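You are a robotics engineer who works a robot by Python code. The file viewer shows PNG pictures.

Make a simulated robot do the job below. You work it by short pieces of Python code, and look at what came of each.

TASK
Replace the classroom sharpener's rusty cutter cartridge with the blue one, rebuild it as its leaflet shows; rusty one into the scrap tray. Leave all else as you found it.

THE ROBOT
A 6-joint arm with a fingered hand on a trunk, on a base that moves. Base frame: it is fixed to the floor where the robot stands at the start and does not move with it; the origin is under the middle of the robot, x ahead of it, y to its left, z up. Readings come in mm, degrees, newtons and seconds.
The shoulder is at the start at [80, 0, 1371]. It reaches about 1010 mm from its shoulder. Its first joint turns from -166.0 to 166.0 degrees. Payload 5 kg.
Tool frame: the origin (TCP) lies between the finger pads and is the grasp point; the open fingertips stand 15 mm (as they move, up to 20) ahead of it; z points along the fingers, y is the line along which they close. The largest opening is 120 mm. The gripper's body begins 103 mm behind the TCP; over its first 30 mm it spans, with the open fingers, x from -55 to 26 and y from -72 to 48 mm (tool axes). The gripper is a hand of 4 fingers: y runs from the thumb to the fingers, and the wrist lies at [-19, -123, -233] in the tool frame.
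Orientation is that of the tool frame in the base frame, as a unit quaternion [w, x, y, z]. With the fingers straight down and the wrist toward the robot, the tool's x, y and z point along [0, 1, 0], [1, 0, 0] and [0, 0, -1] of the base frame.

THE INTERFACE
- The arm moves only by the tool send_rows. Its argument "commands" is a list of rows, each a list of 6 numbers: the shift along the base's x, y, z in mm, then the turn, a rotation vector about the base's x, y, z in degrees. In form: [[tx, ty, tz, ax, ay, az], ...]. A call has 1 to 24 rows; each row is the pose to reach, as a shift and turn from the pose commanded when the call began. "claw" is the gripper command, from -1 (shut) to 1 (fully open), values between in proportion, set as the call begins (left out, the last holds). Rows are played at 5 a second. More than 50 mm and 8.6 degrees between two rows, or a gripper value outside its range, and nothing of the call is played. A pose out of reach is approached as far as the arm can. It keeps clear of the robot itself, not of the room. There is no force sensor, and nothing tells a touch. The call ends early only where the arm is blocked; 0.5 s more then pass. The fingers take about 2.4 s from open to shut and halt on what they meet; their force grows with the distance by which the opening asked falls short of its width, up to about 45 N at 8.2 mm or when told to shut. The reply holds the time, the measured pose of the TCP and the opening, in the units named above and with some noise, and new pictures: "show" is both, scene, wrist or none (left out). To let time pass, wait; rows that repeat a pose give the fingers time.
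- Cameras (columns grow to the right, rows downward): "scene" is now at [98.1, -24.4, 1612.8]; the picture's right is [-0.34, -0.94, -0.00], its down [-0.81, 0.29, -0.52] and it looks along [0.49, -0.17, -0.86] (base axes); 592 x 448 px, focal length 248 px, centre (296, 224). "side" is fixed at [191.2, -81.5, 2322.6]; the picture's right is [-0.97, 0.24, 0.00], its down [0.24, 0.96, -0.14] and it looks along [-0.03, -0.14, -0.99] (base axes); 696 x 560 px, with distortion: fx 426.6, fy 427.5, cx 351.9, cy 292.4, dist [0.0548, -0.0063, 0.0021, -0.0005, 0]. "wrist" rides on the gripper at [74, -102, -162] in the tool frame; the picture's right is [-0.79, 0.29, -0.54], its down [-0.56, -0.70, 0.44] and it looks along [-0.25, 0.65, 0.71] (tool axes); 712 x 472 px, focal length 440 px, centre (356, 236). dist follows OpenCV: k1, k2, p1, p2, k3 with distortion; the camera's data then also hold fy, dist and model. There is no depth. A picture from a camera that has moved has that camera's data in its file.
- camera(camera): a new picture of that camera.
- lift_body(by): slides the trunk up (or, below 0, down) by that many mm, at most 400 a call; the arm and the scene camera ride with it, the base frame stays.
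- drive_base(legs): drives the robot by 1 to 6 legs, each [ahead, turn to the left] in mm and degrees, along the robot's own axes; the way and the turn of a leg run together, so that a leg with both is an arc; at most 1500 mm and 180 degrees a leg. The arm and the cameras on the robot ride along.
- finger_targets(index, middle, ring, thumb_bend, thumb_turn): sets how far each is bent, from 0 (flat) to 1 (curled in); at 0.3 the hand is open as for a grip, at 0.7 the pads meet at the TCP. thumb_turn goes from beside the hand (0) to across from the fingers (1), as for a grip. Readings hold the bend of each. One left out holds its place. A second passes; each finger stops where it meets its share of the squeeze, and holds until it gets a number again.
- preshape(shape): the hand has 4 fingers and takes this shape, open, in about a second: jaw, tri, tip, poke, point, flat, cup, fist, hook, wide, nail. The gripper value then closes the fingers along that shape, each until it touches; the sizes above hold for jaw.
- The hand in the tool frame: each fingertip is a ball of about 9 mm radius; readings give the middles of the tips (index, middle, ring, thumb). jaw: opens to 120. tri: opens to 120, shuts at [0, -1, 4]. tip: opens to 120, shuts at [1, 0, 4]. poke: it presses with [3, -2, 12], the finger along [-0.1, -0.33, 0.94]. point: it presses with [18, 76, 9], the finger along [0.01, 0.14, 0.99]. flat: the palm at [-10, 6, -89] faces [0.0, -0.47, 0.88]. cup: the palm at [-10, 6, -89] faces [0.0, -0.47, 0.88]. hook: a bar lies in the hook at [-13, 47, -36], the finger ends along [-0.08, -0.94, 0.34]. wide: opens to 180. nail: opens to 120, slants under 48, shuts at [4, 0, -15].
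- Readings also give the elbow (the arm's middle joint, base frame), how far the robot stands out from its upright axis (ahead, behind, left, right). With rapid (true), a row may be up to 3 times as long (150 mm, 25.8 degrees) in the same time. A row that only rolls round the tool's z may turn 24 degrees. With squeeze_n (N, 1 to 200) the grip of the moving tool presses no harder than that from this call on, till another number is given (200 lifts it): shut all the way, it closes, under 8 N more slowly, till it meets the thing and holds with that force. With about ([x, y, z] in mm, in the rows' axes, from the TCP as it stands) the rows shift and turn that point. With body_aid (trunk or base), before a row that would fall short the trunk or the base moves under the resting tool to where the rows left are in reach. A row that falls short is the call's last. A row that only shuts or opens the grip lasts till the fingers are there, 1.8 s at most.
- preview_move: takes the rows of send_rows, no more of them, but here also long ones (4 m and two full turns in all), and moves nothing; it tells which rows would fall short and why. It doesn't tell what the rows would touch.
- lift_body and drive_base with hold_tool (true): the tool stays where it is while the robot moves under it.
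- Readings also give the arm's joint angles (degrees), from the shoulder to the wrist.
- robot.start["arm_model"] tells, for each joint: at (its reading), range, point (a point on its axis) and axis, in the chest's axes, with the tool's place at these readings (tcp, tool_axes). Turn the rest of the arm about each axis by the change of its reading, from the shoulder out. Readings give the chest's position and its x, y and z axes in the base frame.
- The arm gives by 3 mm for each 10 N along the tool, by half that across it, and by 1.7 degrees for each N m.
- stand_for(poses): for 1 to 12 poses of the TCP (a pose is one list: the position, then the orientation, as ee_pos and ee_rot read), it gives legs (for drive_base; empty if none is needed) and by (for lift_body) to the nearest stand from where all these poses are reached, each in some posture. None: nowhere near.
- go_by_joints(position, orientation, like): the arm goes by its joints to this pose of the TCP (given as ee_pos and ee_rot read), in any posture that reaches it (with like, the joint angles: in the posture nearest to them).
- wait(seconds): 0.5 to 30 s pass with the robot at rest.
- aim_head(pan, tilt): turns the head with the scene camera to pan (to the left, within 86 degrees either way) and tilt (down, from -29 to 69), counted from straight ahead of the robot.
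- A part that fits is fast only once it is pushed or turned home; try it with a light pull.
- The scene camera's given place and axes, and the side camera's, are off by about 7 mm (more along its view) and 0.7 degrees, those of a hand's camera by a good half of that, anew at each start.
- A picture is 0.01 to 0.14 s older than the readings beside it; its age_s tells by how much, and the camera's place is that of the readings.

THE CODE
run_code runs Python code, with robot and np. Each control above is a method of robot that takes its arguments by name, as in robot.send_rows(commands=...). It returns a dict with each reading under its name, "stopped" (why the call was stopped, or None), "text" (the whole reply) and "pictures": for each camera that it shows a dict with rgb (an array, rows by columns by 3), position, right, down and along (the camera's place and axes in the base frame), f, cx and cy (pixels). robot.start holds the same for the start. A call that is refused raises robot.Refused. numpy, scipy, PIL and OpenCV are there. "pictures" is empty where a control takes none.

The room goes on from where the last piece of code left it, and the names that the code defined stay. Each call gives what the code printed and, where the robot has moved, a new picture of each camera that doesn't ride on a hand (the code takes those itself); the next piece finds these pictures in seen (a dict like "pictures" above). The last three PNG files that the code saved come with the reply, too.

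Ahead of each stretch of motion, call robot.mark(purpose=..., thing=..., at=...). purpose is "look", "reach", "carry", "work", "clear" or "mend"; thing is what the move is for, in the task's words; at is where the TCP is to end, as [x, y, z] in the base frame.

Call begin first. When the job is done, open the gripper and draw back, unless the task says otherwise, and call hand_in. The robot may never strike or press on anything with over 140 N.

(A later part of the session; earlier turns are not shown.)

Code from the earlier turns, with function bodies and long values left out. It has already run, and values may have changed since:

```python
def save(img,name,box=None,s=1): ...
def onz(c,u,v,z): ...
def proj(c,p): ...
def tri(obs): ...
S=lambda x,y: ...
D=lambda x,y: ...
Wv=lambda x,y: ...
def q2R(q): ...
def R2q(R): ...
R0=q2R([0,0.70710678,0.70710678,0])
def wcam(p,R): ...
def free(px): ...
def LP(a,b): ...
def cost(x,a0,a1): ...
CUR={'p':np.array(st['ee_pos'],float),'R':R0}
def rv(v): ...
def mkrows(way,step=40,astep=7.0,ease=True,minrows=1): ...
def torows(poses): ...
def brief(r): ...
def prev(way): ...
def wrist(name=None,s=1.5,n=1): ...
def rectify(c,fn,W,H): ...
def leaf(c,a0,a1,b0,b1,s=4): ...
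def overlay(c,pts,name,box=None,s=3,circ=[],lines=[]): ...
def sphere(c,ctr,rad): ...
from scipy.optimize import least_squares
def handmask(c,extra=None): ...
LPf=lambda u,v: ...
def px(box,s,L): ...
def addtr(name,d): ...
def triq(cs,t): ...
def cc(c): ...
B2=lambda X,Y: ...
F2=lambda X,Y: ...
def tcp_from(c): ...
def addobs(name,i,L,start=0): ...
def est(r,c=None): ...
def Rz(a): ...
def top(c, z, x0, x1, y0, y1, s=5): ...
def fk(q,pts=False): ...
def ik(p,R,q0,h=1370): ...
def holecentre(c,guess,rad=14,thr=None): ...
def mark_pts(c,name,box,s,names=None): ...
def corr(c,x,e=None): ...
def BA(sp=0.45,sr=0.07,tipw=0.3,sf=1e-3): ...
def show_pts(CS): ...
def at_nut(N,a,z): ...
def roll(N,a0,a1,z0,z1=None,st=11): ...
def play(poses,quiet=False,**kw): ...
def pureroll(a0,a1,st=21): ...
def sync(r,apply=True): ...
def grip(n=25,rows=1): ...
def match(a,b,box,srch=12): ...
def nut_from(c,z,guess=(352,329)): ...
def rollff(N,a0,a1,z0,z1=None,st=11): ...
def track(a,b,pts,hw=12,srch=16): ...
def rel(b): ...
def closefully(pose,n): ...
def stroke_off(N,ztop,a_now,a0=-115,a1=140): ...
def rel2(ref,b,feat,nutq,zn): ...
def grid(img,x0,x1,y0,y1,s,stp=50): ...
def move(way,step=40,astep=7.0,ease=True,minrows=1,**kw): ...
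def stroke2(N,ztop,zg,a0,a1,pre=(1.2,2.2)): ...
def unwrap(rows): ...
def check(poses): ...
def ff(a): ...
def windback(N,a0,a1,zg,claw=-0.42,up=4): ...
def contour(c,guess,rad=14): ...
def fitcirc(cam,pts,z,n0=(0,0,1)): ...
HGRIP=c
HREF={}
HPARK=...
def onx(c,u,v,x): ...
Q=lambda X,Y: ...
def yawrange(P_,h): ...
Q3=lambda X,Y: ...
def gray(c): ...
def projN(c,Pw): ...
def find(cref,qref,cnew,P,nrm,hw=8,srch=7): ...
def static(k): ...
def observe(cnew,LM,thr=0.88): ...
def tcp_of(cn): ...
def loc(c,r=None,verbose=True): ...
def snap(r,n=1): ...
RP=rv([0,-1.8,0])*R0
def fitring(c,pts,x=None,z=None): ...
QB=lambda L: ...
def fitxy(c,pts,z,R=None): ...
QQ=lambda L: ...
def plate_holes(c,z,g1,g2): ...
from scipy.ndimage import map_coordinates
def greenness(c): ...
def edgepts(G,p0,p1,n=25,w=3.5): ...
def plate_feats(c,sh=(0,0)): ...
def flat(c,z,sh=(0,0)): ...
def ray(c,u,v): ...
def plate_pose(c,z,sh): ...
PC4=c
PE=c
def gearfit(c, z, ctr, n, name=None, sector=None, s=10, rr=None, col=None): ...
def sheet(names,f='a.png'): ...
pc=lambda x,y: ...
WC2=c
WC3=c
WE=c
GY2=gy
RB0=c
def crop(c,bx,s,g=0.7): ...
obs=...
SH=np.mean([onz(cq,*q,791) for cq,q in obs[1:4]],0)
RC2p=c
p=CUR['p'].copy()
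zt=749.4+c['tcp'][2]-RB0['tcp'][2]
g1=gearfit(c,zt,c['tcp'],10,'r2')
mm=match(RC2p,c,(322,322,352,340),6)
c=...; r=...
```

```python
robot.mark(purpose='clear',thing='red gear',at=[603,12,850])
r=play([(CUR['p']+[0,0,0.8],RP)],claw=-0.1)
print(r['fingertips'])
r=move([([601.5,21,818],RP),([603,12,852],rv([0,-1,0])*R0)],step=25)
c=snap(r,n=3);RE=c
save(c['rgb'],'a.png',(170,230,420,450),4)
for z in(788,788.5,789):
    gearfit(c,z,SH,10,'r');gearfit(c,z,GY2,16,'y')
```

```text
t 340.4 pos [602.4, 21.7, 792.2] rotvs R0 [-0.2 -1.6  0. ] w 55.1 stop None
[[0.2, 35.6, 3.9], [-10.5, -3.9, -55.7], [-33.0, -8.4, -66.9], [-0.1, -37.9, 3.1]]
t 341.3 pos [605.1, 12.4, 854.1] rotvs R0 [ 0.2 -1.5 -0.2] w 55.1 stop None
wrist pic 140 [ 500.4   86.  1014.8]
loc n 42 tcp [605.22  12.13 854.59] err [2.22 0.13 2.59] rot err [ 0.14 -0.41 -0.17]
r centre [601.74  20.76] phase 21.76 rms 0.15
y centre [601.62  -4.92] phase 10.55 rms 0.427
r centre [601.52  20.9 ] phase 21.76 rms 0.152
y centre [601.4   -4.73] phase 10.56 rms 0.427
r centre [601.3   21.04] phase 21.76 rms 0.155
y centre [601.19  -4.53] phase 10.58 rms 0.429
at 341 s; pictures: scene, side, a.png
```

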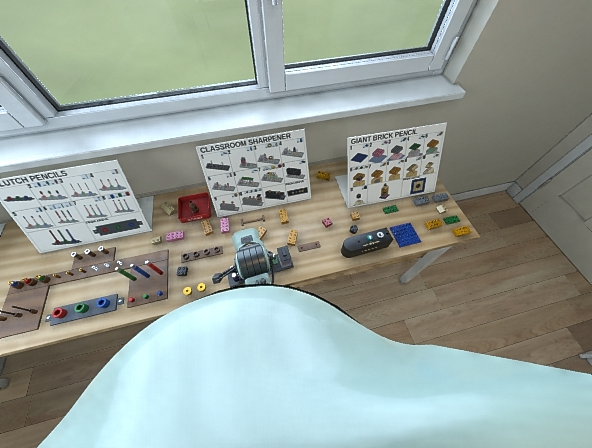

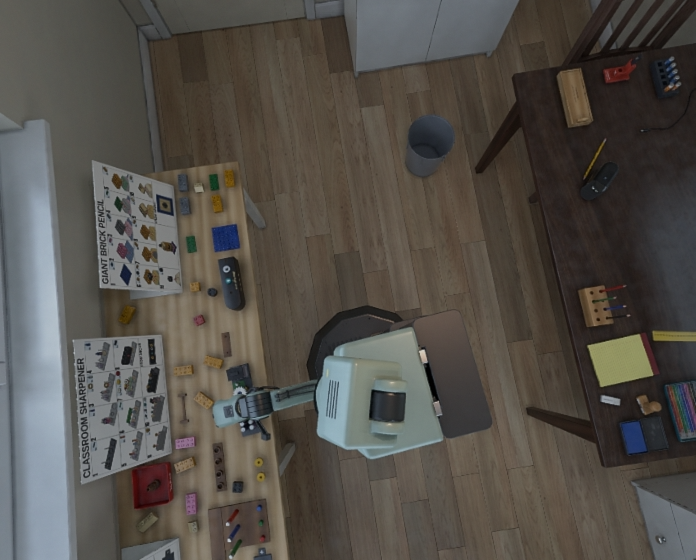

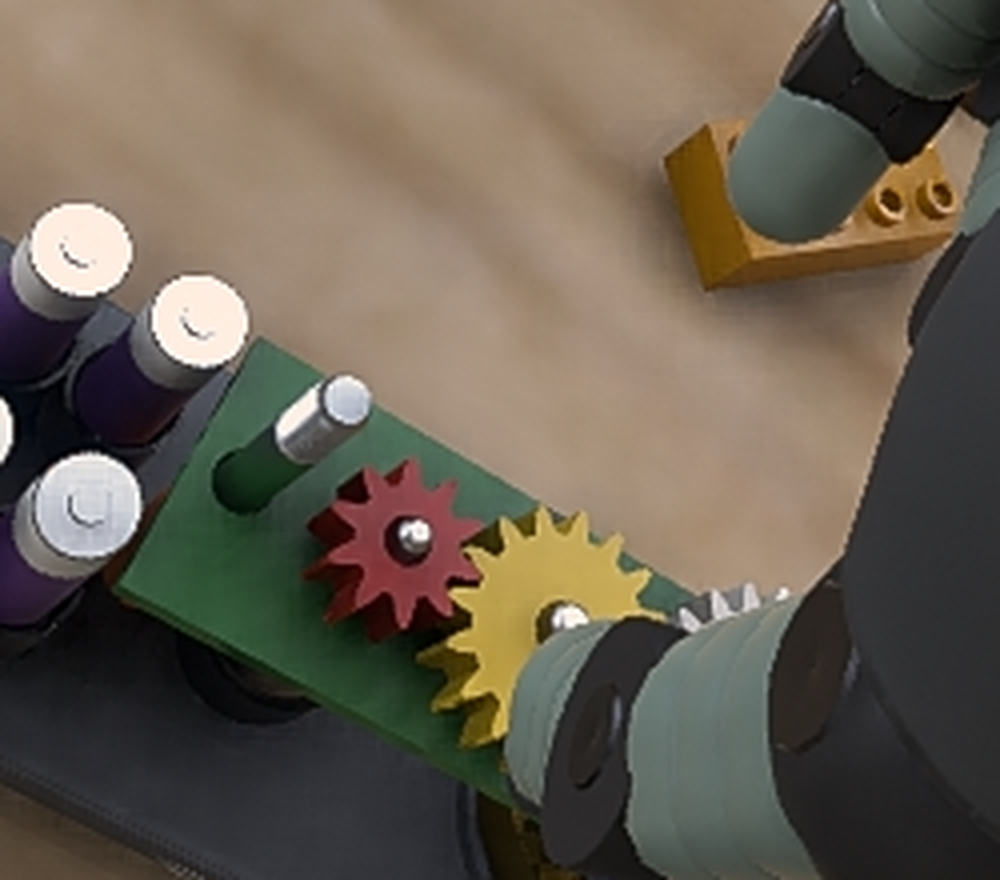

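```python
for dx in(127,90):
  for h in(1480,1500,1515,1530,1545):
    print(dx,h,yawrange([602-dx,-76,831],h),yawrange([602-dx,43,831],h))
save(cc(HPARK[0])['rgb'],'a.png',None,1.5);save(HREF[892][0]['rgb'],'b.png',None,1.5);save(HREF[801][0]['rgb'],'c.png',None,1.5)
print(HPARK[1],[(k,HREF[k][1]) for k in HREF])
```

```text
127 1480 [-120, 105] [-100, 125]
127 1500 [-130, 120] [-110, 135]
127 1515 [-140, 130] [-120, 145]
127 1530 [-155, 155] [-135, 165]
127 1545 [-175, 160] [-155, 175]
90 1480 [-125, 120] [-110, 135]
90 1500 [-140, 140] [-120, 155]
90 1515 [-175, 160] [-145, 175]
90 1530 [-175, 160] [-160, 175]
90 1545 [-175, 160] [-160, 175]
[ 556.28234758 -435.48187003  781.56909993] [(801, array([603.55329777,   5.22452064, 801.30247797])), (845, array([603.2588612 ,   5.52142117, 845.86182334])), (892, array([603.85356574,   6.55199264, 890.96301737]))]
at 341 s; pictures: a.png, b.png, c.png
```

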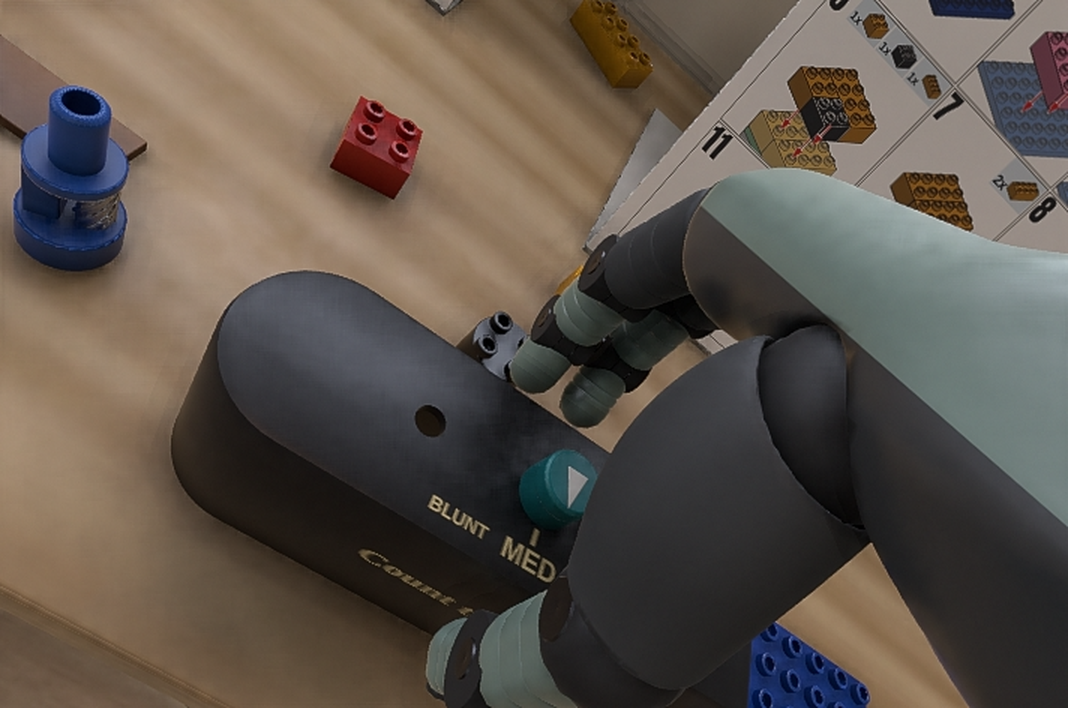

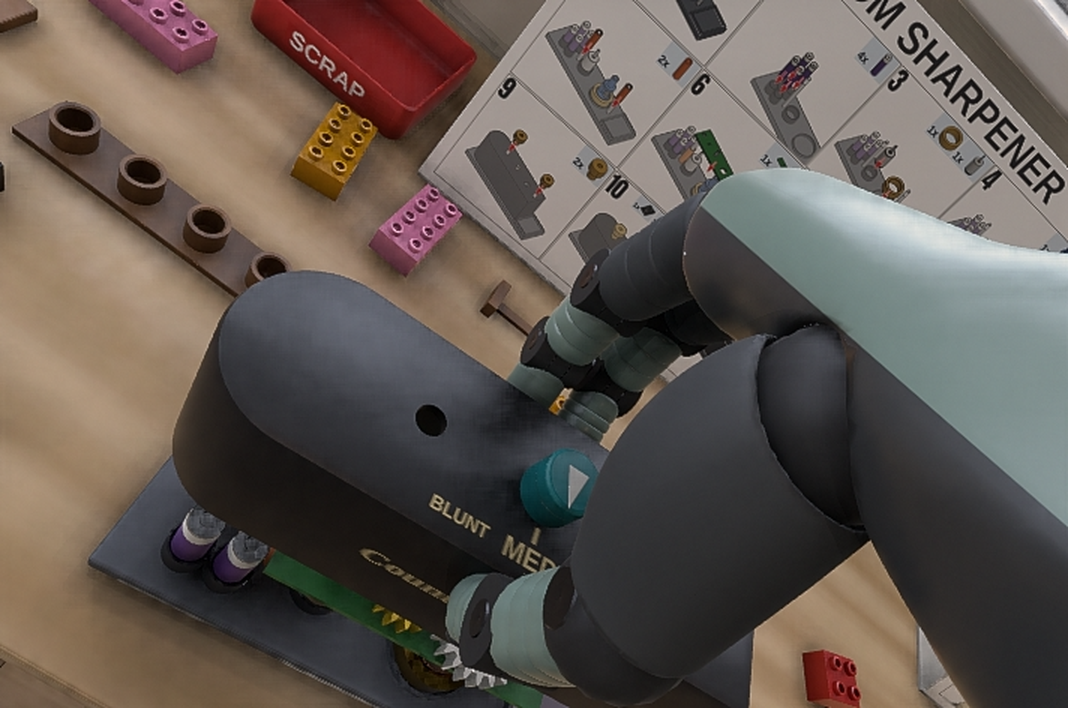

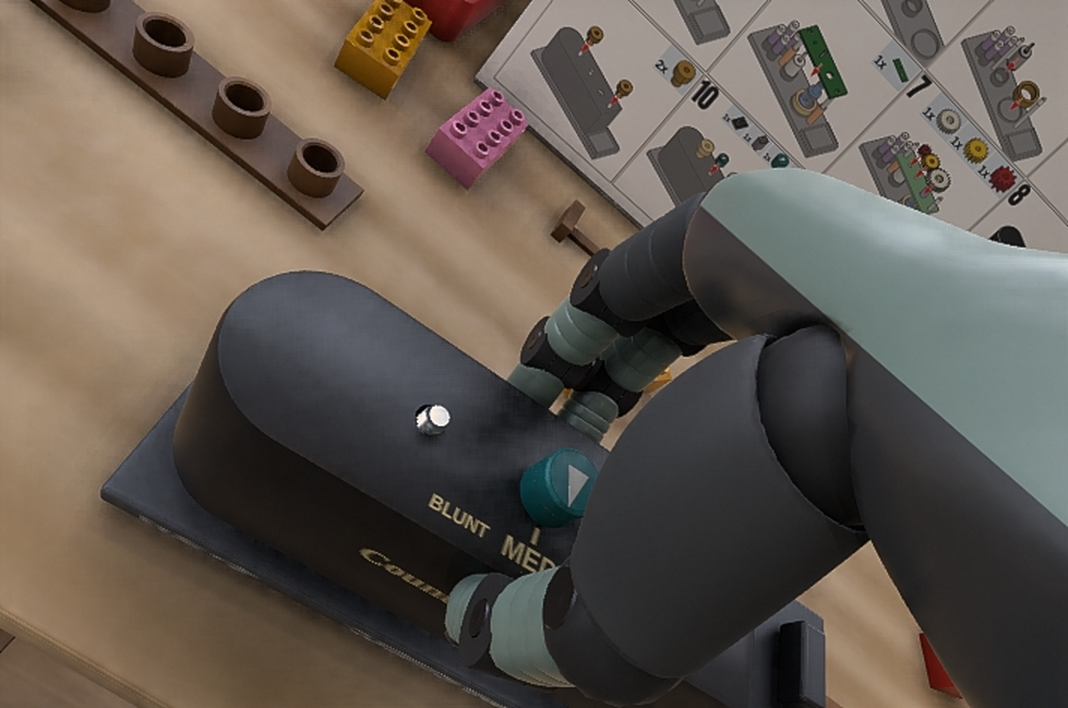

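```python
robot.mark(purpose='reach',thing='housing',at=[555,-435,781.5])
RHP=Rz(-3)
r=move([([580,-215,865],Rz(-1.5)),([556,-430,848],RHP)],step=45)
r=robot.preshape(shape='tri')
r=move([([555.5,-435,812],RHP)],step=10,claw=0.3)
c=snap(r,n=3);HA1=c;print(r['fingertips'],r['gripper_width'])
HP=cc(HPARK[0]);HP['tcp'],HP['R']=tcp_of(HP)
q,a=holecentre(HP,(430/1.5,420/1.5));print(q,a,onz(HP,*q,791.5),HP['tcp'])
save(c['rgb'],'a.png',None,1.5)
```

```text
t 344.0 pos [557.0, -431.2, 846.5] rotvs R0 [ 0.2 -0.2 -3.2] w 55.1 stop None
t 346.3 pos [555.7, -432.9, 812.2] rotvs R0 [ 0.1 -0.2 -3.2] w 78.5 stop None
wrist pic 141 [ 458.5 -355.1  973.8]
loc n 0 tcp [ 555.97 -433.86  812.04] err [0.47 1.14 0.04] rot err [ 0.14 -0.17 -0.35]
[[10.5, 48.4, 5.4], [-10.5, 48.0, 4.7], [-33.5, -8.8, -65.1], [0.0, -49.2, 3.9]] 78.5
[287.00691882 280.86789668] 338.75 [ 555.55786633 -396.42507782  791.5       ] [ 556.96469509 -435.76374036  781.43819997]
at 346 s; pictures: scene, side, a.png
```

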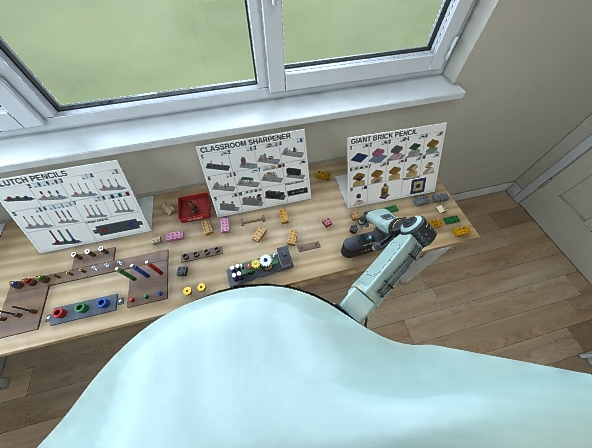

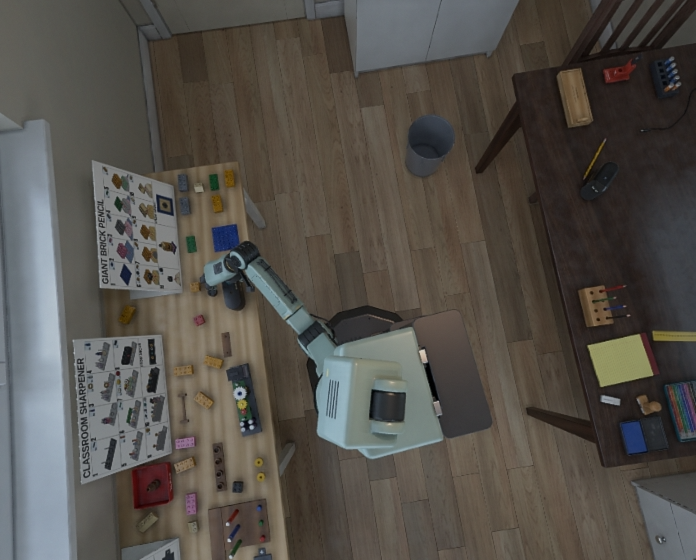

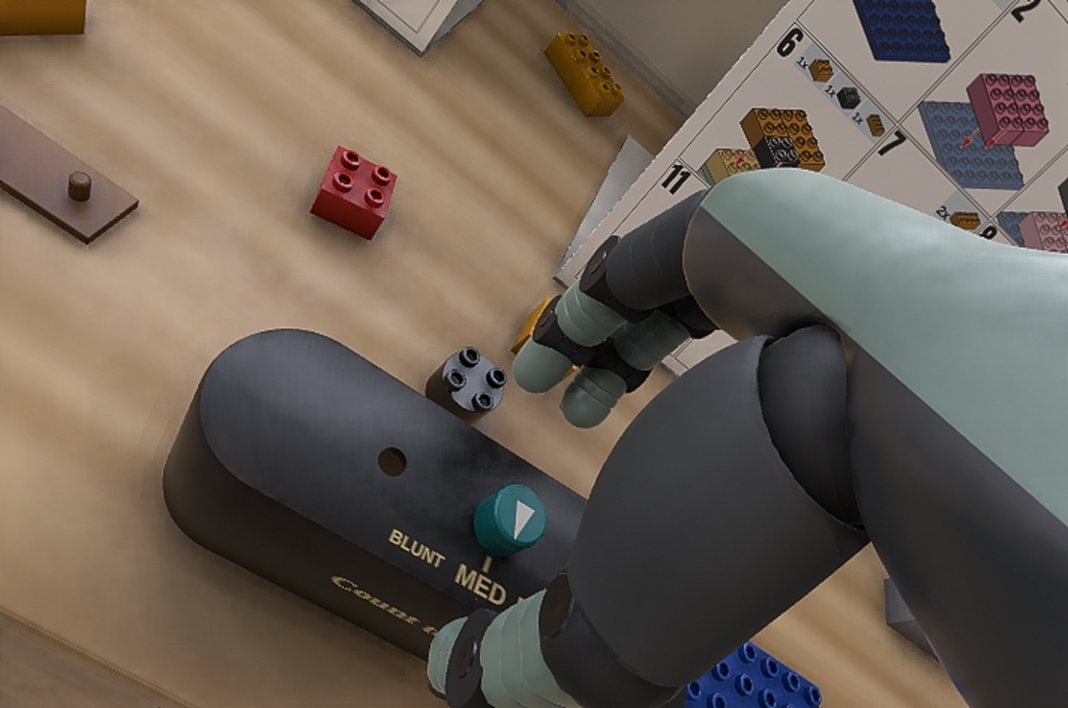

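```python
q,a=holecentre(HA1,(392/1.5,461/1.5));Hn=onz(HA1,*q,791.5);print(Hn,HA1['tcp']-Hn,HP['tcp']-onz(HP,287.0,280.87,791.5))
d=(HP['tcp']-onz(HP,287.0,280.87,791.5))-(HA1['tcp']-Hn);print(d)
p=CUR['p']+[d[0],d[1],0];p[2]=781.3;print(p)
r=move([(p,RHP)],step=12)
c=snap(r,n=3);HA2=c
HB=[(275,268,299,292),(282,326,330,362),(372,305,396,342),(236,360,290,402),(140,175,215,230)]
print([match(HP,c,b,8) for b in HB])
save(c['rgb'],'a.png',None,1.5)
```

```text
[ 554.84131892 -396.36316737  791.5       ] [  1.12408621 -37.49973684  20.54088854] [  1.40938704 -39.3409916  -10.06180003]
[  0.28530083  -1.84125475 -30.60268858]
[ 555.78530083 -436.84125475  781.3       ]
t 347.4 pos [557.1, -435.8, 781.1] rotvs R0 [ 0.1 -0.2 -3.2] w 78.5 stop None
wrist pic 142 [ 458.7 -357.1  943.1]
loc n 0 tcp [ 556.93 -436.34  781.26] err [ 1.15  0.5  -0.04] rot err [ 0.1  -0.2  -0.29]
[(array([-3.  ,  1.76], dtype=float32), 0.97), (array([-2.44,  2.02], dtype=float32), 0.92), (array([-2.01,  0.87], dtype=float32), 0.98), (array([-2.19,  2.15], dtype=float32), 0.92), (array([-4.04,  2.03], dtype=float32), 0.98)]
at 347 s; pictures: scene, side, a.png
```

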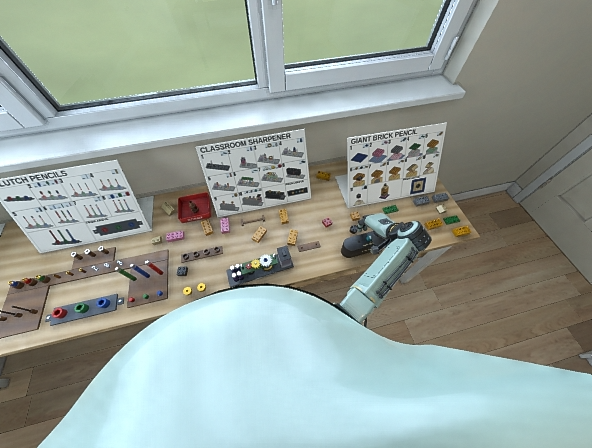

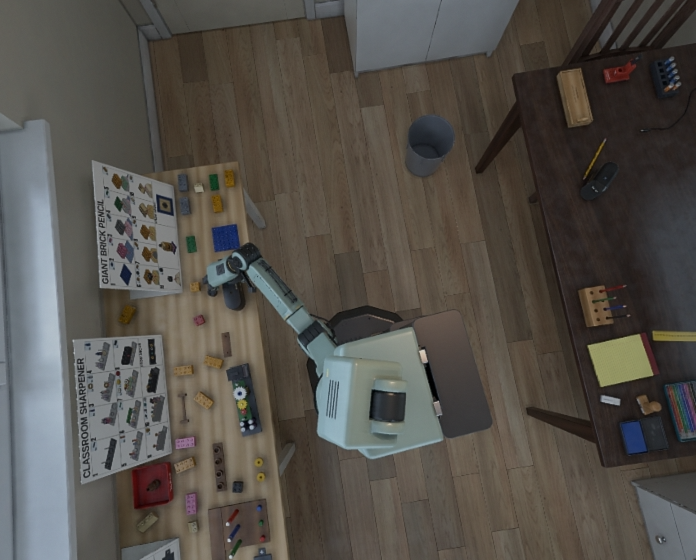

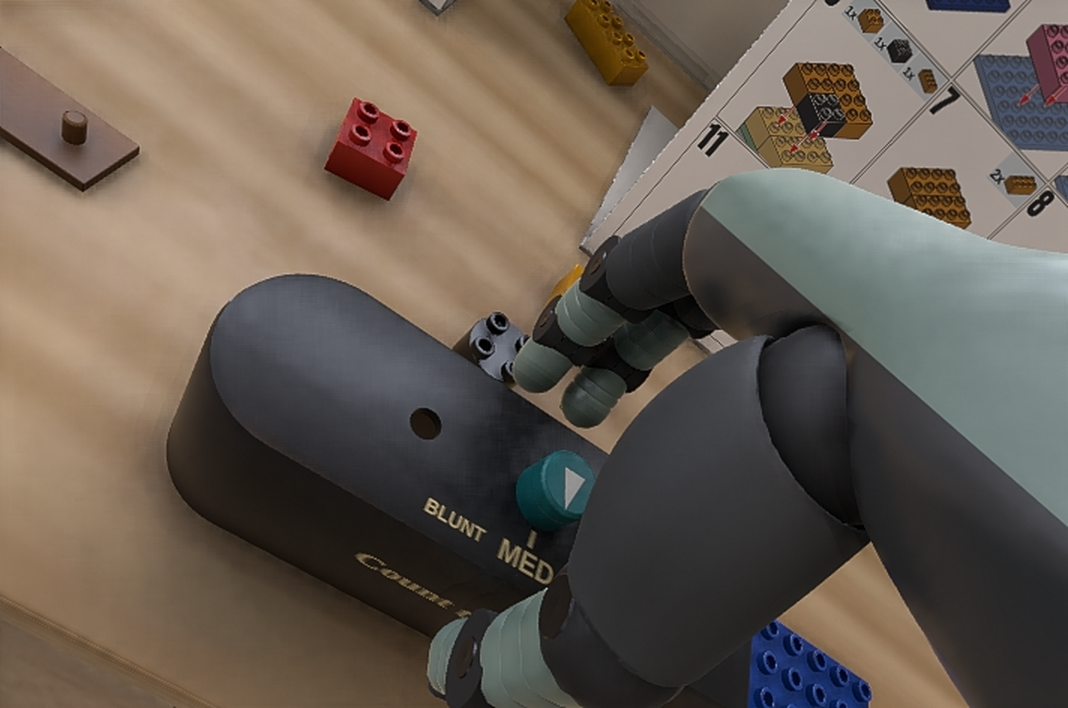

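```python
r=play([(CUR['p'].copy(),CUR['R'])],claw=-1,squeeze_n=20)
c=snap(r,n=3);HB0=c;print(r['fingertips'])
H8=HREF[845][0]
HB=[(275,268,299,292),(282,326,325,358),(372,305,392,342),(236,360,290,398),(147,215,175,250),(190,176,235,200)]
print([match(H8,c,b,8) for b in HB])
robot.mark(purpose='carry',thing='housing',at=[602,5,892])
r=move([(CUR['p']+[0,0,15],RHP),([558,-425,850],RHP)],step=25)
c=snap(r,n=3);HB1=c;print(r['fingertips'])
print([match(H8,c,b,8) for b in HB])
for k in(801,892): print(k,[match(H8,HREF[k][0],b,8) for b in HB])
print('grip',[match(H8,HGRIP,b,8) for b in HB])
save(c['rgb'],'a.png',None,1.5);save(H8['rgb'],'b.png',None,1.5)
```

```text
t 348.9 pos [557.0, -435.6, 781.1] rotvs R0 [ 0.1 -0.2 -3.2] w 52.3 stop None
wrist pic 143 [ 458.6 -356.8  943.1]
loc n 0 tcp [ 556.8  -436.16  781.27] err [ 1.02  0.68 -0.03] rot err [ 0.08 -0.2  -0.3 ]
[[11.4, 33.6, 5.5], [-11.0, 33.6, 3.9], [-33.5, -7.8, -68.3], [0.7, -38.1, 3.7]]
[(array([-3.15,  1.74], dtype=float32), 0.95), (array([-3.03,  1.98], dtype=float32), 0.99), (array([-2.25,  1.13], dtype=float32), 0.91), (array([-2.9 ,  2.02], dtype=float32), 0.95), None, (array([7.36, 6.06], dtype=float32), 0.64)]
t 350.2 pos [557.8, -426.7, 851.2] rotvs R0 [-0.1 -0.2 -3.3] w 49.7 stop None
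wrist pic 144 [ 460.8 -347.2 1012.4]
loc n 4 tcp [ 558.04 -426.67  850.93] err [ 0.04 -1.67  0.93] rot err [-0.02 -0.17 -0.27]
[[11.4, 32.6, 5.0], [-10.8, 34.3, 5.3], [-33.1, -5.1, -76.6], [0.7, -38.1, 3.7]]
[(array([-3.42,  2.8 ], dtype=float32), 0.94), (array([-2.98,  3.05], dtype=float32), 0.98), (array([-2.29,  1.97], dtype=float32), 0.91), (array([-3.16,  3.1 ], dtype=float32), 0.87), None, None]
801 [None, (array([-0.23, -0.01], dtype=float32), 0.97), (array([-0.03, -0.12], dtype=float32), 0.97), (array([-0.04, -0.01], dtype=float32), 0.99), (array([0.2 , 0.18], dtype=float32), 0.98), None]
892 [(array([ 0.04, -0.  ], dtype=float32), 1.0), (array([ 0.01, -0.01], dtype=float32), 1.0), (array([0.06, 0.09], dtype=float32), 0.99), (array([-0.  , -0.01], dtype=float32), 1.0), (array([ 0.27, -0.07], dtype=float32), 0.98), (array([-0.95,  0.03], dtype=float32), 0.61)]
grip [None, (array([ 0.61, -0.97], dtype=float32), 0.94), (array([ 0.92, -0.78], dtype=float32), 0.95), (array([ 0.49, -1.07], dtype=float32), 0.92), (array([ 1.45, -0.46], dtype=float32), 0.97), None]
at 350 s; pictures: scene, side, a.png, b.png
```

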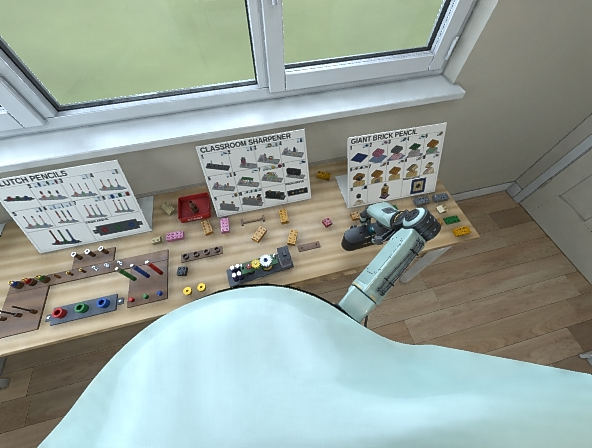

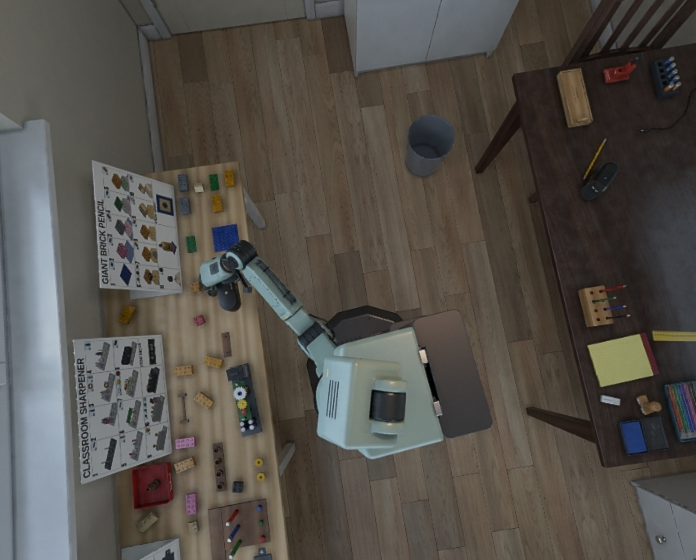

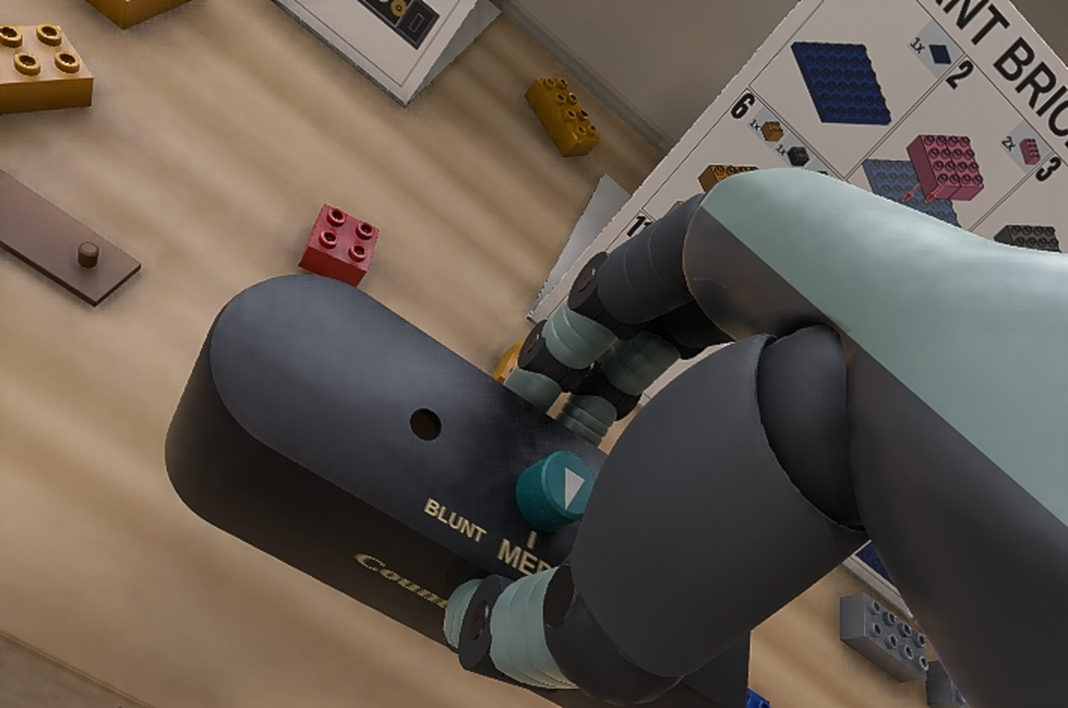

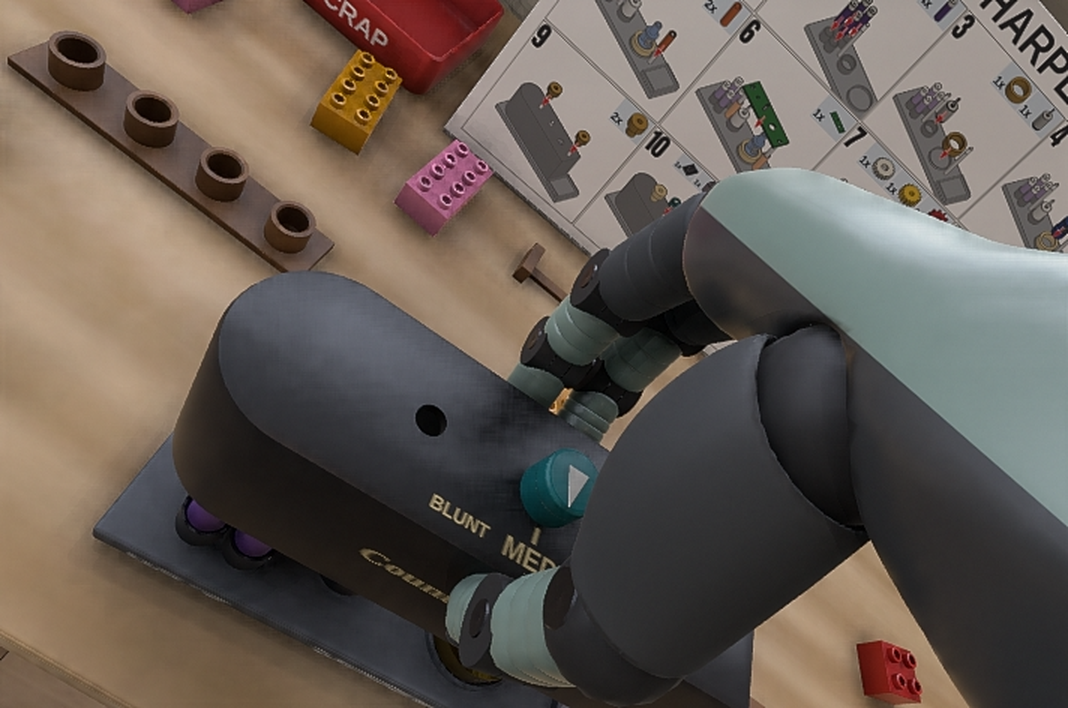

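```python
def redness(c):
    I=c['rgb'].astype(float); return I[...,0]
def hous_model(v,hh=68.0,Rr=27.5,Lc=None):
    # v: hole x,y,z(top), rx,ry,yaw(deg); returns dict of 3D polylines
    Lc=HLC if Lc is None else Lc
    Rm=rv(v[3:6]);o=np.array(v[:3])
    f=lambda P:o+Rm.apply(P)
    out={}
    out['far']=f([[Rr,y,0] for y in np.linspace(-8,Lc,14)])
    out['arc']=f([[Rr*np.cos(t),Lc+Rr*np.sin(t),0] for t in np.radians(np.linspace(5,85,12))])
    out['near']=f([[-Rr,y,-hh] for y in np.linspace(-45,Lc,20)])
    out['barc']=f([[Rr*np.cos(t),Lc+Rr*np.sin(t),-hh] for t in np.radians(np.linspace(112,178,10))])
    return out
def sil_obs(c,M,keys,w=4):
    G=redness(c);ob={}
    for k in keys:
        Q=np.array([proj(c,p) for p in M[k]]);T=np.gradient(Q,axis=0);T/=np.linalg.norm(T,axis=1,keepdims=True);N=np.stack([-T[:,1],T[:,0]],1)
        s=np.arange(-w,w+.01,.1);L=[]
        for i,(q,n,t) in enumerate(zip(Q,N,T)):
            v=np.mean([map_coordinates(G,[(q+t*j+n*s[:,None])[:,1]-.5,(q+t*j+n*s[:,None])[:,0]-.5],order=1) for j in(-1,0,1)],0)
            g=np.abs(np.gradient(np.convolve(v,np.ones(7)/7,'same')));g[:5]=0;g[-5:]=0;j=g.argmax();sl=slice(max(j-9,0),j+10)
            if abs(v[:8].mean()-v[-8:].mean())>18: L.append((i,q+n*(g[sl]@s[sl]/g[sl].sum()),n))
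        ob[k]=L
    return ob
def hous_fit(c,v0,hole,keys=('far','arc','near','barc'),free='pose',zs=0.4,par=None,name=None):
    v=np.array(v0,float);par=np.array(HPAR if par is None else par,float);v00=v.copy()
    for it in range(3):
        ob=sil_obs(c,hous_model(v,*par),keys,w=[7,4,3][it])
        def f(x):
            vv,pp=(x,par) if free=='pose' else (np.array([x[0],x[1],v00[2],0,0,x[2]]),x[3:]) if free=='shape' else (np.array([x[0],x[1],v00[2],0,0,x[2]]),par)
            M=hous_model(vv,*pp);E=[(proj(c,M[k][i])-q)@n for k in ob for i,q,n in ob[k]]
            E=np.array(E)/0.3;E=E/np.sqrt(np.sqrt(1+E*E/4))
            return np.concatenate([E,(proj(c,vv[:3])-hole)/0.2 if hole is not None else [],[(vv[2]-v00[2])/zs]])
        x0=v if free=='pose' else np.r_[v[0],v[1],v[5],par] if free=='shape' else np.r_[v[0],v[1],v[5]]
        o=least_squares(f,x0)
        if free=='pose': v=o.x
        else:
            v=np.array([o.x[0],o.x[1],v00[2],0,0,o.x[2]])
            if free=='shape': par=o.x[3:]
    print(name,v.round(2),par.round(2),'n',[len(ob[k]) for k in ob],'rms',(np.sqrt(np.mean(o.fun**2))*0.3).round(2))
    return v,par
e=onz(HB0,225/1.5,300/1.5,791.5);hq=holecentre(HB0,(284,282.7))[0];h0=onz(HB0,*hq,791.5);print(h0,e)
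HLC=40.;HPAR=[68,27.5,40]
overlay(HB0,[],'a.png',(80,150,420,450),3,lines=list(hous_model([*h0,0,0,-3]).values()))
```

```text
[ 554.478988   -395.93487724  791.5       ] [ 556.55063273 -336.19657359  791.5       ]
at 350 s; pictures: a.png
```

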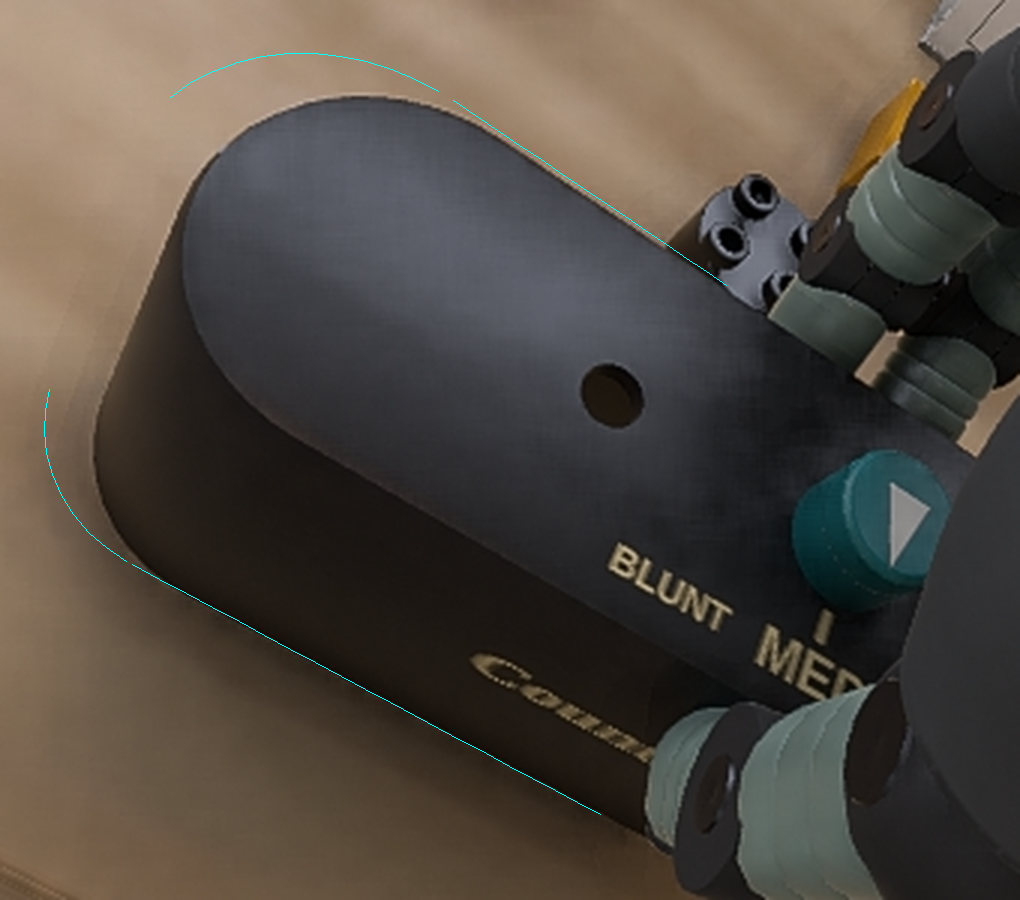

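```python
v0,par=hous_fit(HB0,[*h0,0,0,-3],hq,free='shape',par=[68,27,31],name='HB0')
HPAR=par
hqa=holecentre(HA1,(261.3,307.3))[0];hous_fit(HA1,[*Hn,0,0,-3],hqa,free='flat',name='HA1')
hous_fit(HA1,[*Hn,0,0,-3],hqa,name='HA1 free')
hous_fit(HB0,v0,hq,name='HB0 free')
def tl(c,v): return c['R'].inv().apply(np.array(v[:3])-c['tcp']), c['R'].inv()*rv(v[3:6])
def fromtl(c,T): return np.r_[c['tcp']+c['R'].apply(T[0]),np.degrees((c['R']*T[1]).as_rotvec())]
T0=tl(HB0,v0);g=fromtl(HB1,T0);g[2]-=0.4
hq1=holecentre(HB1,(283.7,283.5))[0];v1,_=hous_fit(HB1,g,hq1,name='HB1');print('guess',g.round(2))
T1=tl(HB1,v1)
HG=loc(HGRIP,None);hous_fit(HG,[601.5,42.8,803,0,0,0],None,keys=('far','arc'),free='flat',name='HGRIP')
H1=loc(HREF[801][0],None);hous_fit(H1,[601.5,42.8,811,0,0,0],None,keys=('far','arc'),free='flat',name='H801')
H9=loc(HREF[892][0],None);g=fromtl(H9,T1);hous_fit(H9,g,holecentre(H9,(287,280.5))[0],keys=('far','arc','barc'),name='H892')
overlay(HB1,[],'a.png',(80,150,420,450),3,lines=list(hous_model(v1,*HPAR).values()))
overlay(HG,[],'b.png',(60,150,420,450),3,lines=list(hous_model([601.5,42.8,803,0,0,0],*HPAR).values()))
```

```text
HB0 [ 554.32 -395.91  791.5     0.      0.     -2.59] [69.6  26.86 31.68] n [14, 12, 17, 10] rms 0.29
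HA1 [ 554.49 -396.01  791.5     0.      0.     -2.73] [69.6  26.86 31.68] n [14, 12, 18, 10] rms 0.42
HA1 free [ 5.5467e+02 -3.9629e+02  7.9183e+02  2.5000e-01  3.8000e-01 -2.5600e+00] [69.6  26.86 31.68] n [13, 12, 18, 10] rms 0.24
HB0 free [ 5.5468e+02 -3.9607e+02  7.9105e+02  3.5000e-01  2.0000e-01 -2.5500e+00] [69.6  26.86 31.68] n [14, 12, 19, 10] rms 0.27
HB1 [ 5.5549e+02 -3.8665e+02  8.6060e+02  6.0000e-01  3.8000e-01 -2.2600e+00] [69.6  26.86 31.68] n [14, 7, 20, 10] rms 0.22
guess [ 5.5555e+02 -3.8641e+02  8.6069e+02 -1.0000e-01  3.0000e-02 -2.5600e+00]
loc n 53 tcp [602.77   4.44 792.98] err [ 44.77 429.44 -57.02] rot err [ 0.12 -0.08  2.61]
HGRIP [ 6.0065e+02  4.3470e+01  8.0300e+02  0.0000e+00  0.0000e+00 -2.4000e-01] [69.6  26.86 31.68] n [14, 12] rms 0.22
loc n 54 tcp [603.23   4.7  801.76] err [ 45.23 429.7  -48.24] rot err [0.1  0.05 2.61]
H801 [6.0112e+02 4.4010e+01 8.1100e+02 0.0000e+00 0.0000e+00 6.0000e-02] [69.6  26.86 31.68] n [14, 12] rms 0.21
loc n 32 tcp [603.71   6.46 891.24] err [ 45.71 431.46  41.24] rot err [ 0.11 -0.01  2.58]
H892 [ 6.0121e+02  4.5450e+01  9.0105e+02  9.4000e-01 -4.0000e-02  7.1000e-01] [69.6  26.86 31.68] n [14, 10, 9] rms 0.17
at 350 s; pictures: a.png, b.png
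```

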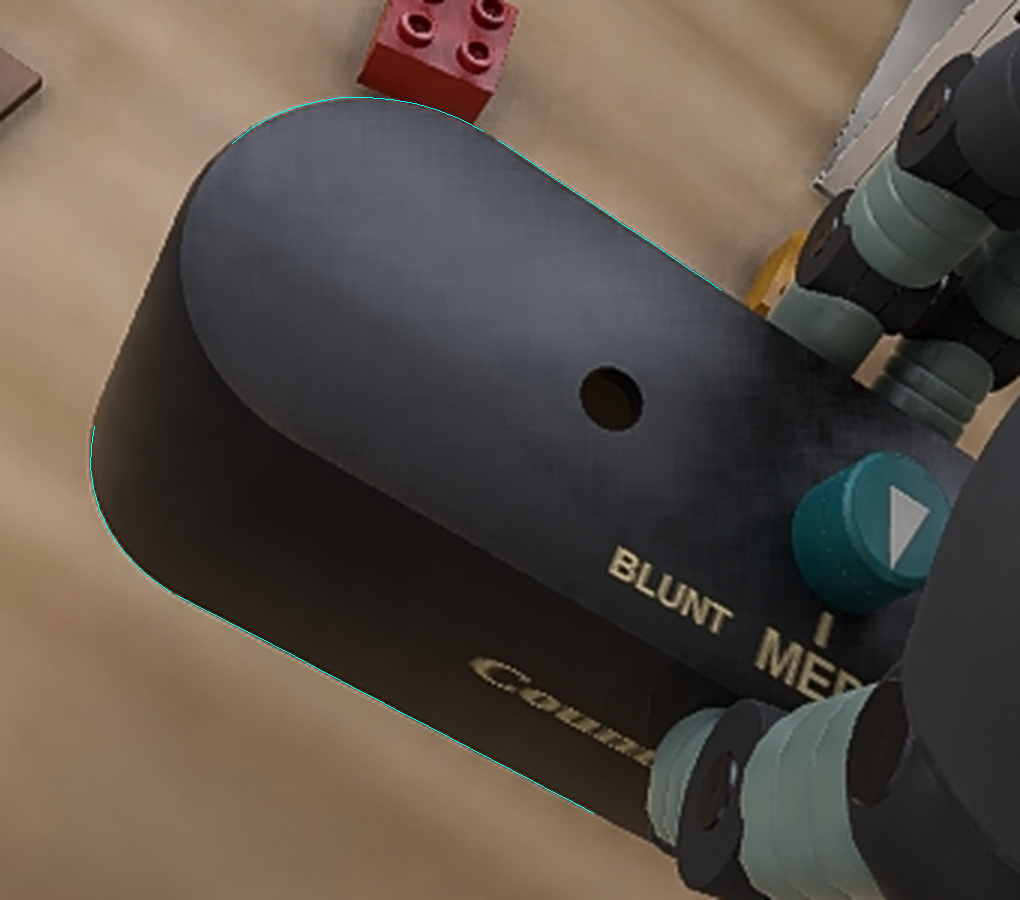

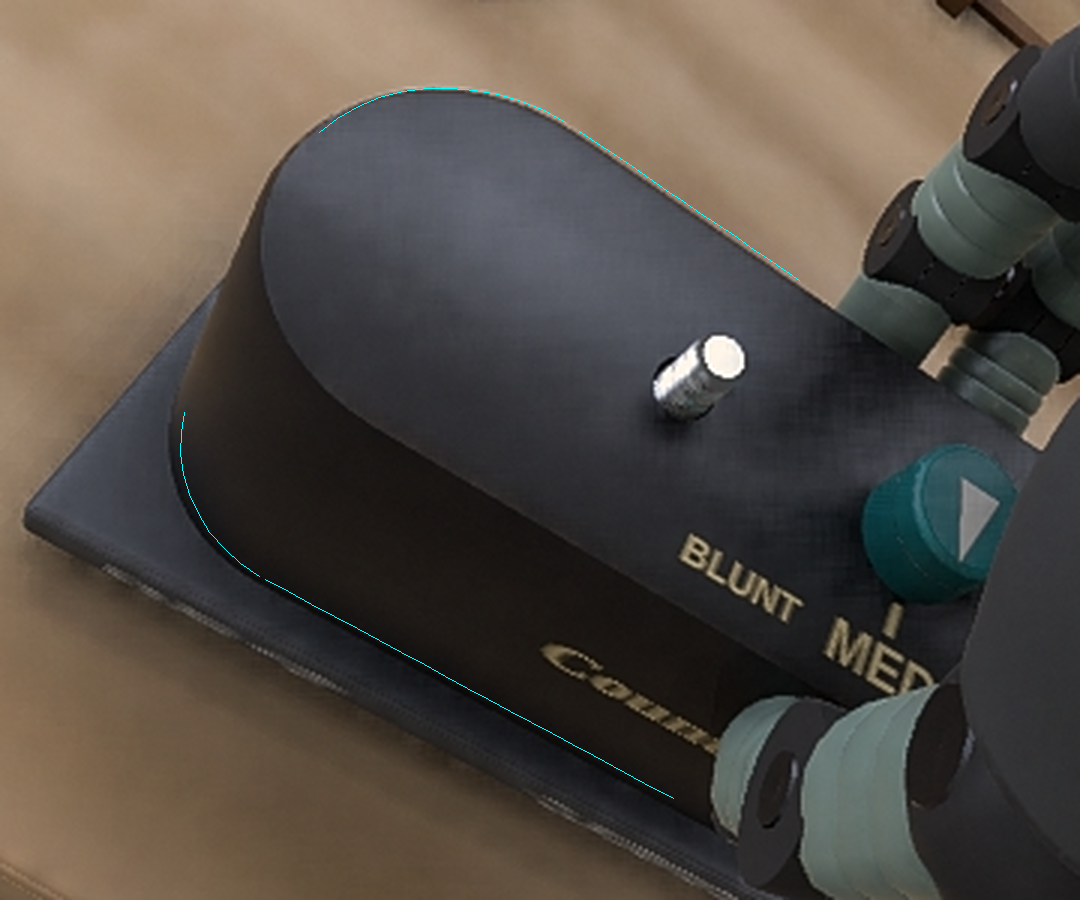

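```python
RHH=rv([-0.15,-0.1,0])*Rz(-0.85)
tgt=np.array([600.9,43.3,0]);pt=tgt-(rv([-0.15,-0.1,0])*Rz(-1.0)).apply(T1[0]);print(pt)
r=move([([575,-335,892],Rz(-2.5)),([602,-30,894],RHH),([pt[0],pt[1],888],RHH),([pt[0],pt[1],874],RHH)],step=40)
c=snap(r,n=3);HC1=c
def hstate(c,name=None):
    g=fromtl(c,T1);print('pred',g.round(2))
    print([match(HB1,c,b,6) for b in [(272,271,296,295),(279,329,322,361),(370,307,390,344),(233,363,287,401)]])
    hous_fit(c,g,None,keys=('far','arc'),free='flat',name='flat')
    return g
g=hstate(c)
save(c['rgb'],'a.png',None,1.5)
```

```text
[605.01962573   3.38896587  -9.5815226 ]
t 353.3 pos [602.3, 4.4, 874.5] rotvs R0 [-0.3 -0.2 -1. ] w 49.7 stop None
wrist pic 145 [ 502.9   79.1 1034.6]
loc n 41 tcp [603.04   3.24 874.08] err [-1.98 -0.15  0.08] rot err [-0.18 -0.09 -0.2 ]
pred [ 5.9894e+02  4.3180e+01  8.8353e+02  2.8000e-01  3.7000e-01 -4.0000e-02]
[(array([-0.54, -1.32], dtype=float32), 0.94), (array([-1.19, -1.2 ], dtype=float32), 0.94), (array([-1.05, -0.42], dtype=float32), 0.93), (array([-0.81, -1.16], dtype=float32), 0.87)]
flat [ 5.9925e+02  4.3680e+01  8.8353e+02  0.0000e+00  0.0000e+00 -4.1000e-01] [69.6  26.86 31.68] n [14, 10] rms 0.22
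at 353 s; pictures: scene, side, a.png
```

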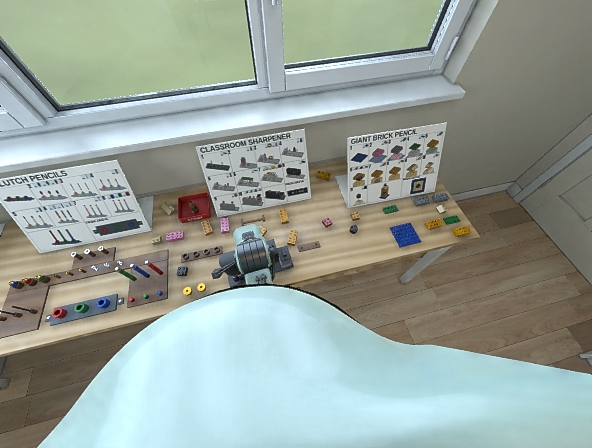

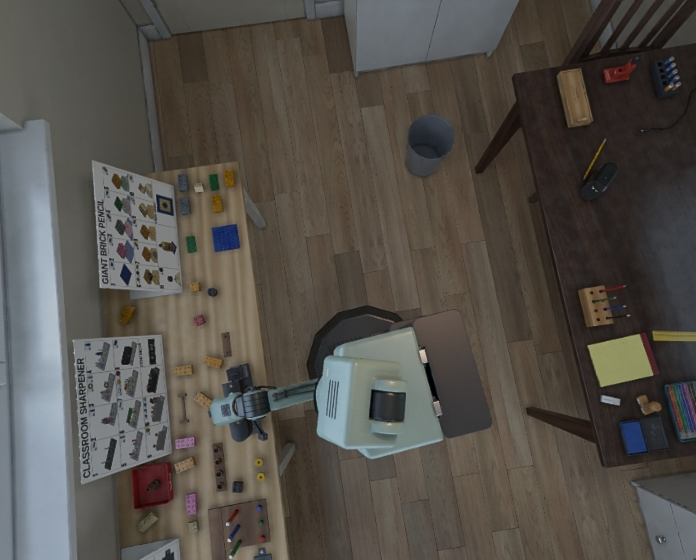

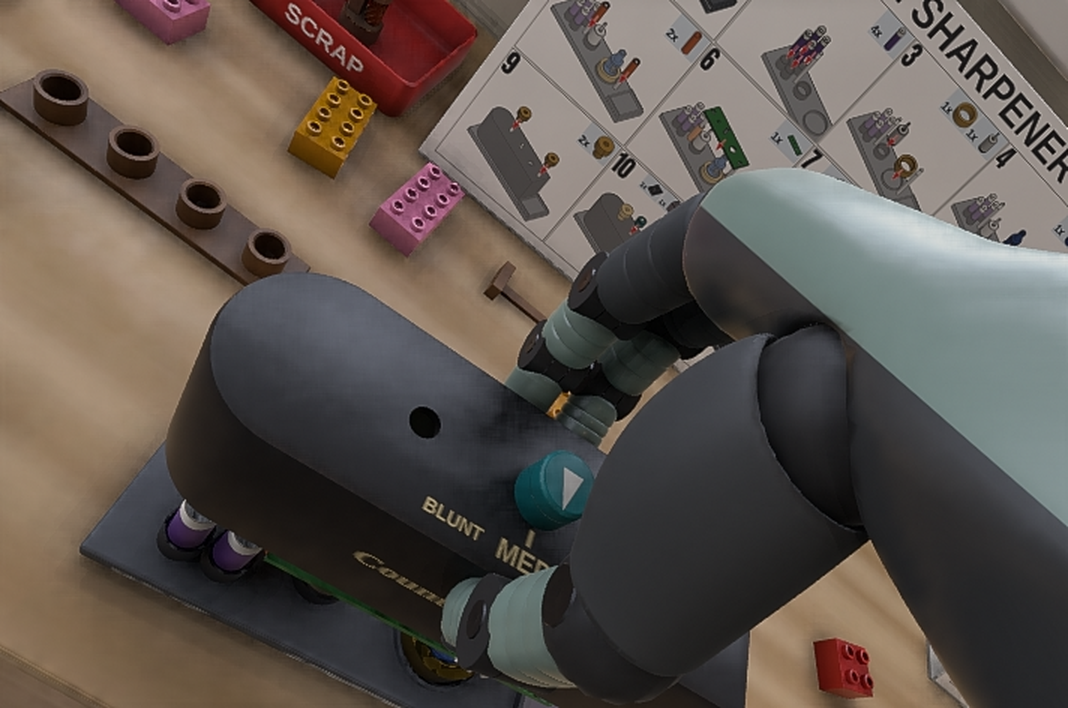

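```python
robot.mark(purpose='work',thing='housing',at=[604.5,3.2,792])
RHH=rv([-0.05,-0.1,0])*Rz(-0.6)
r=move([([604.8,3.3,852],RHH)],step=8)
c=snap(r,n=3);HC2=c;g=hstate(c)
save(c['rgb'],'a.png',None,1.5)
```

```text
t 354.4 pos [604.3, 1.8, 850.7] rotvs R0 [-0.3 -0.2 -1. ] w 49.7 stop None
wrist pic 146 [ 503.6   80.5 1012.7]
loc n 46 tcp [604.69   2.65 851.37] err [-0.11 -0.65 -0.63] rot err [-0.22 -0.12 -0.44]
pred [ 6.0058e+02  4.2590e+01  8.6086e+02  3.4000e-01  3.4000e-01 -3.0000e-02]
[(array([-0.54, -1.3 ], dtype=float32), 0.94), (array([-1.18, -1.21], dtype=float32), 0.94), (array([-1.05, -0.38], dtype=float32), 0.94), (array([-0.81, -1.16], dtype=float32), 0.87)]
flat [ 6.0092e+02  4.3080e+01  8.6086e+02  0.0000e+00  0.0000e+00 -5.3000e-01] [69.6  26.86 31.68] n [14, 10] rms 0.19
at 354 s; pictures: scene, side, a.png
```

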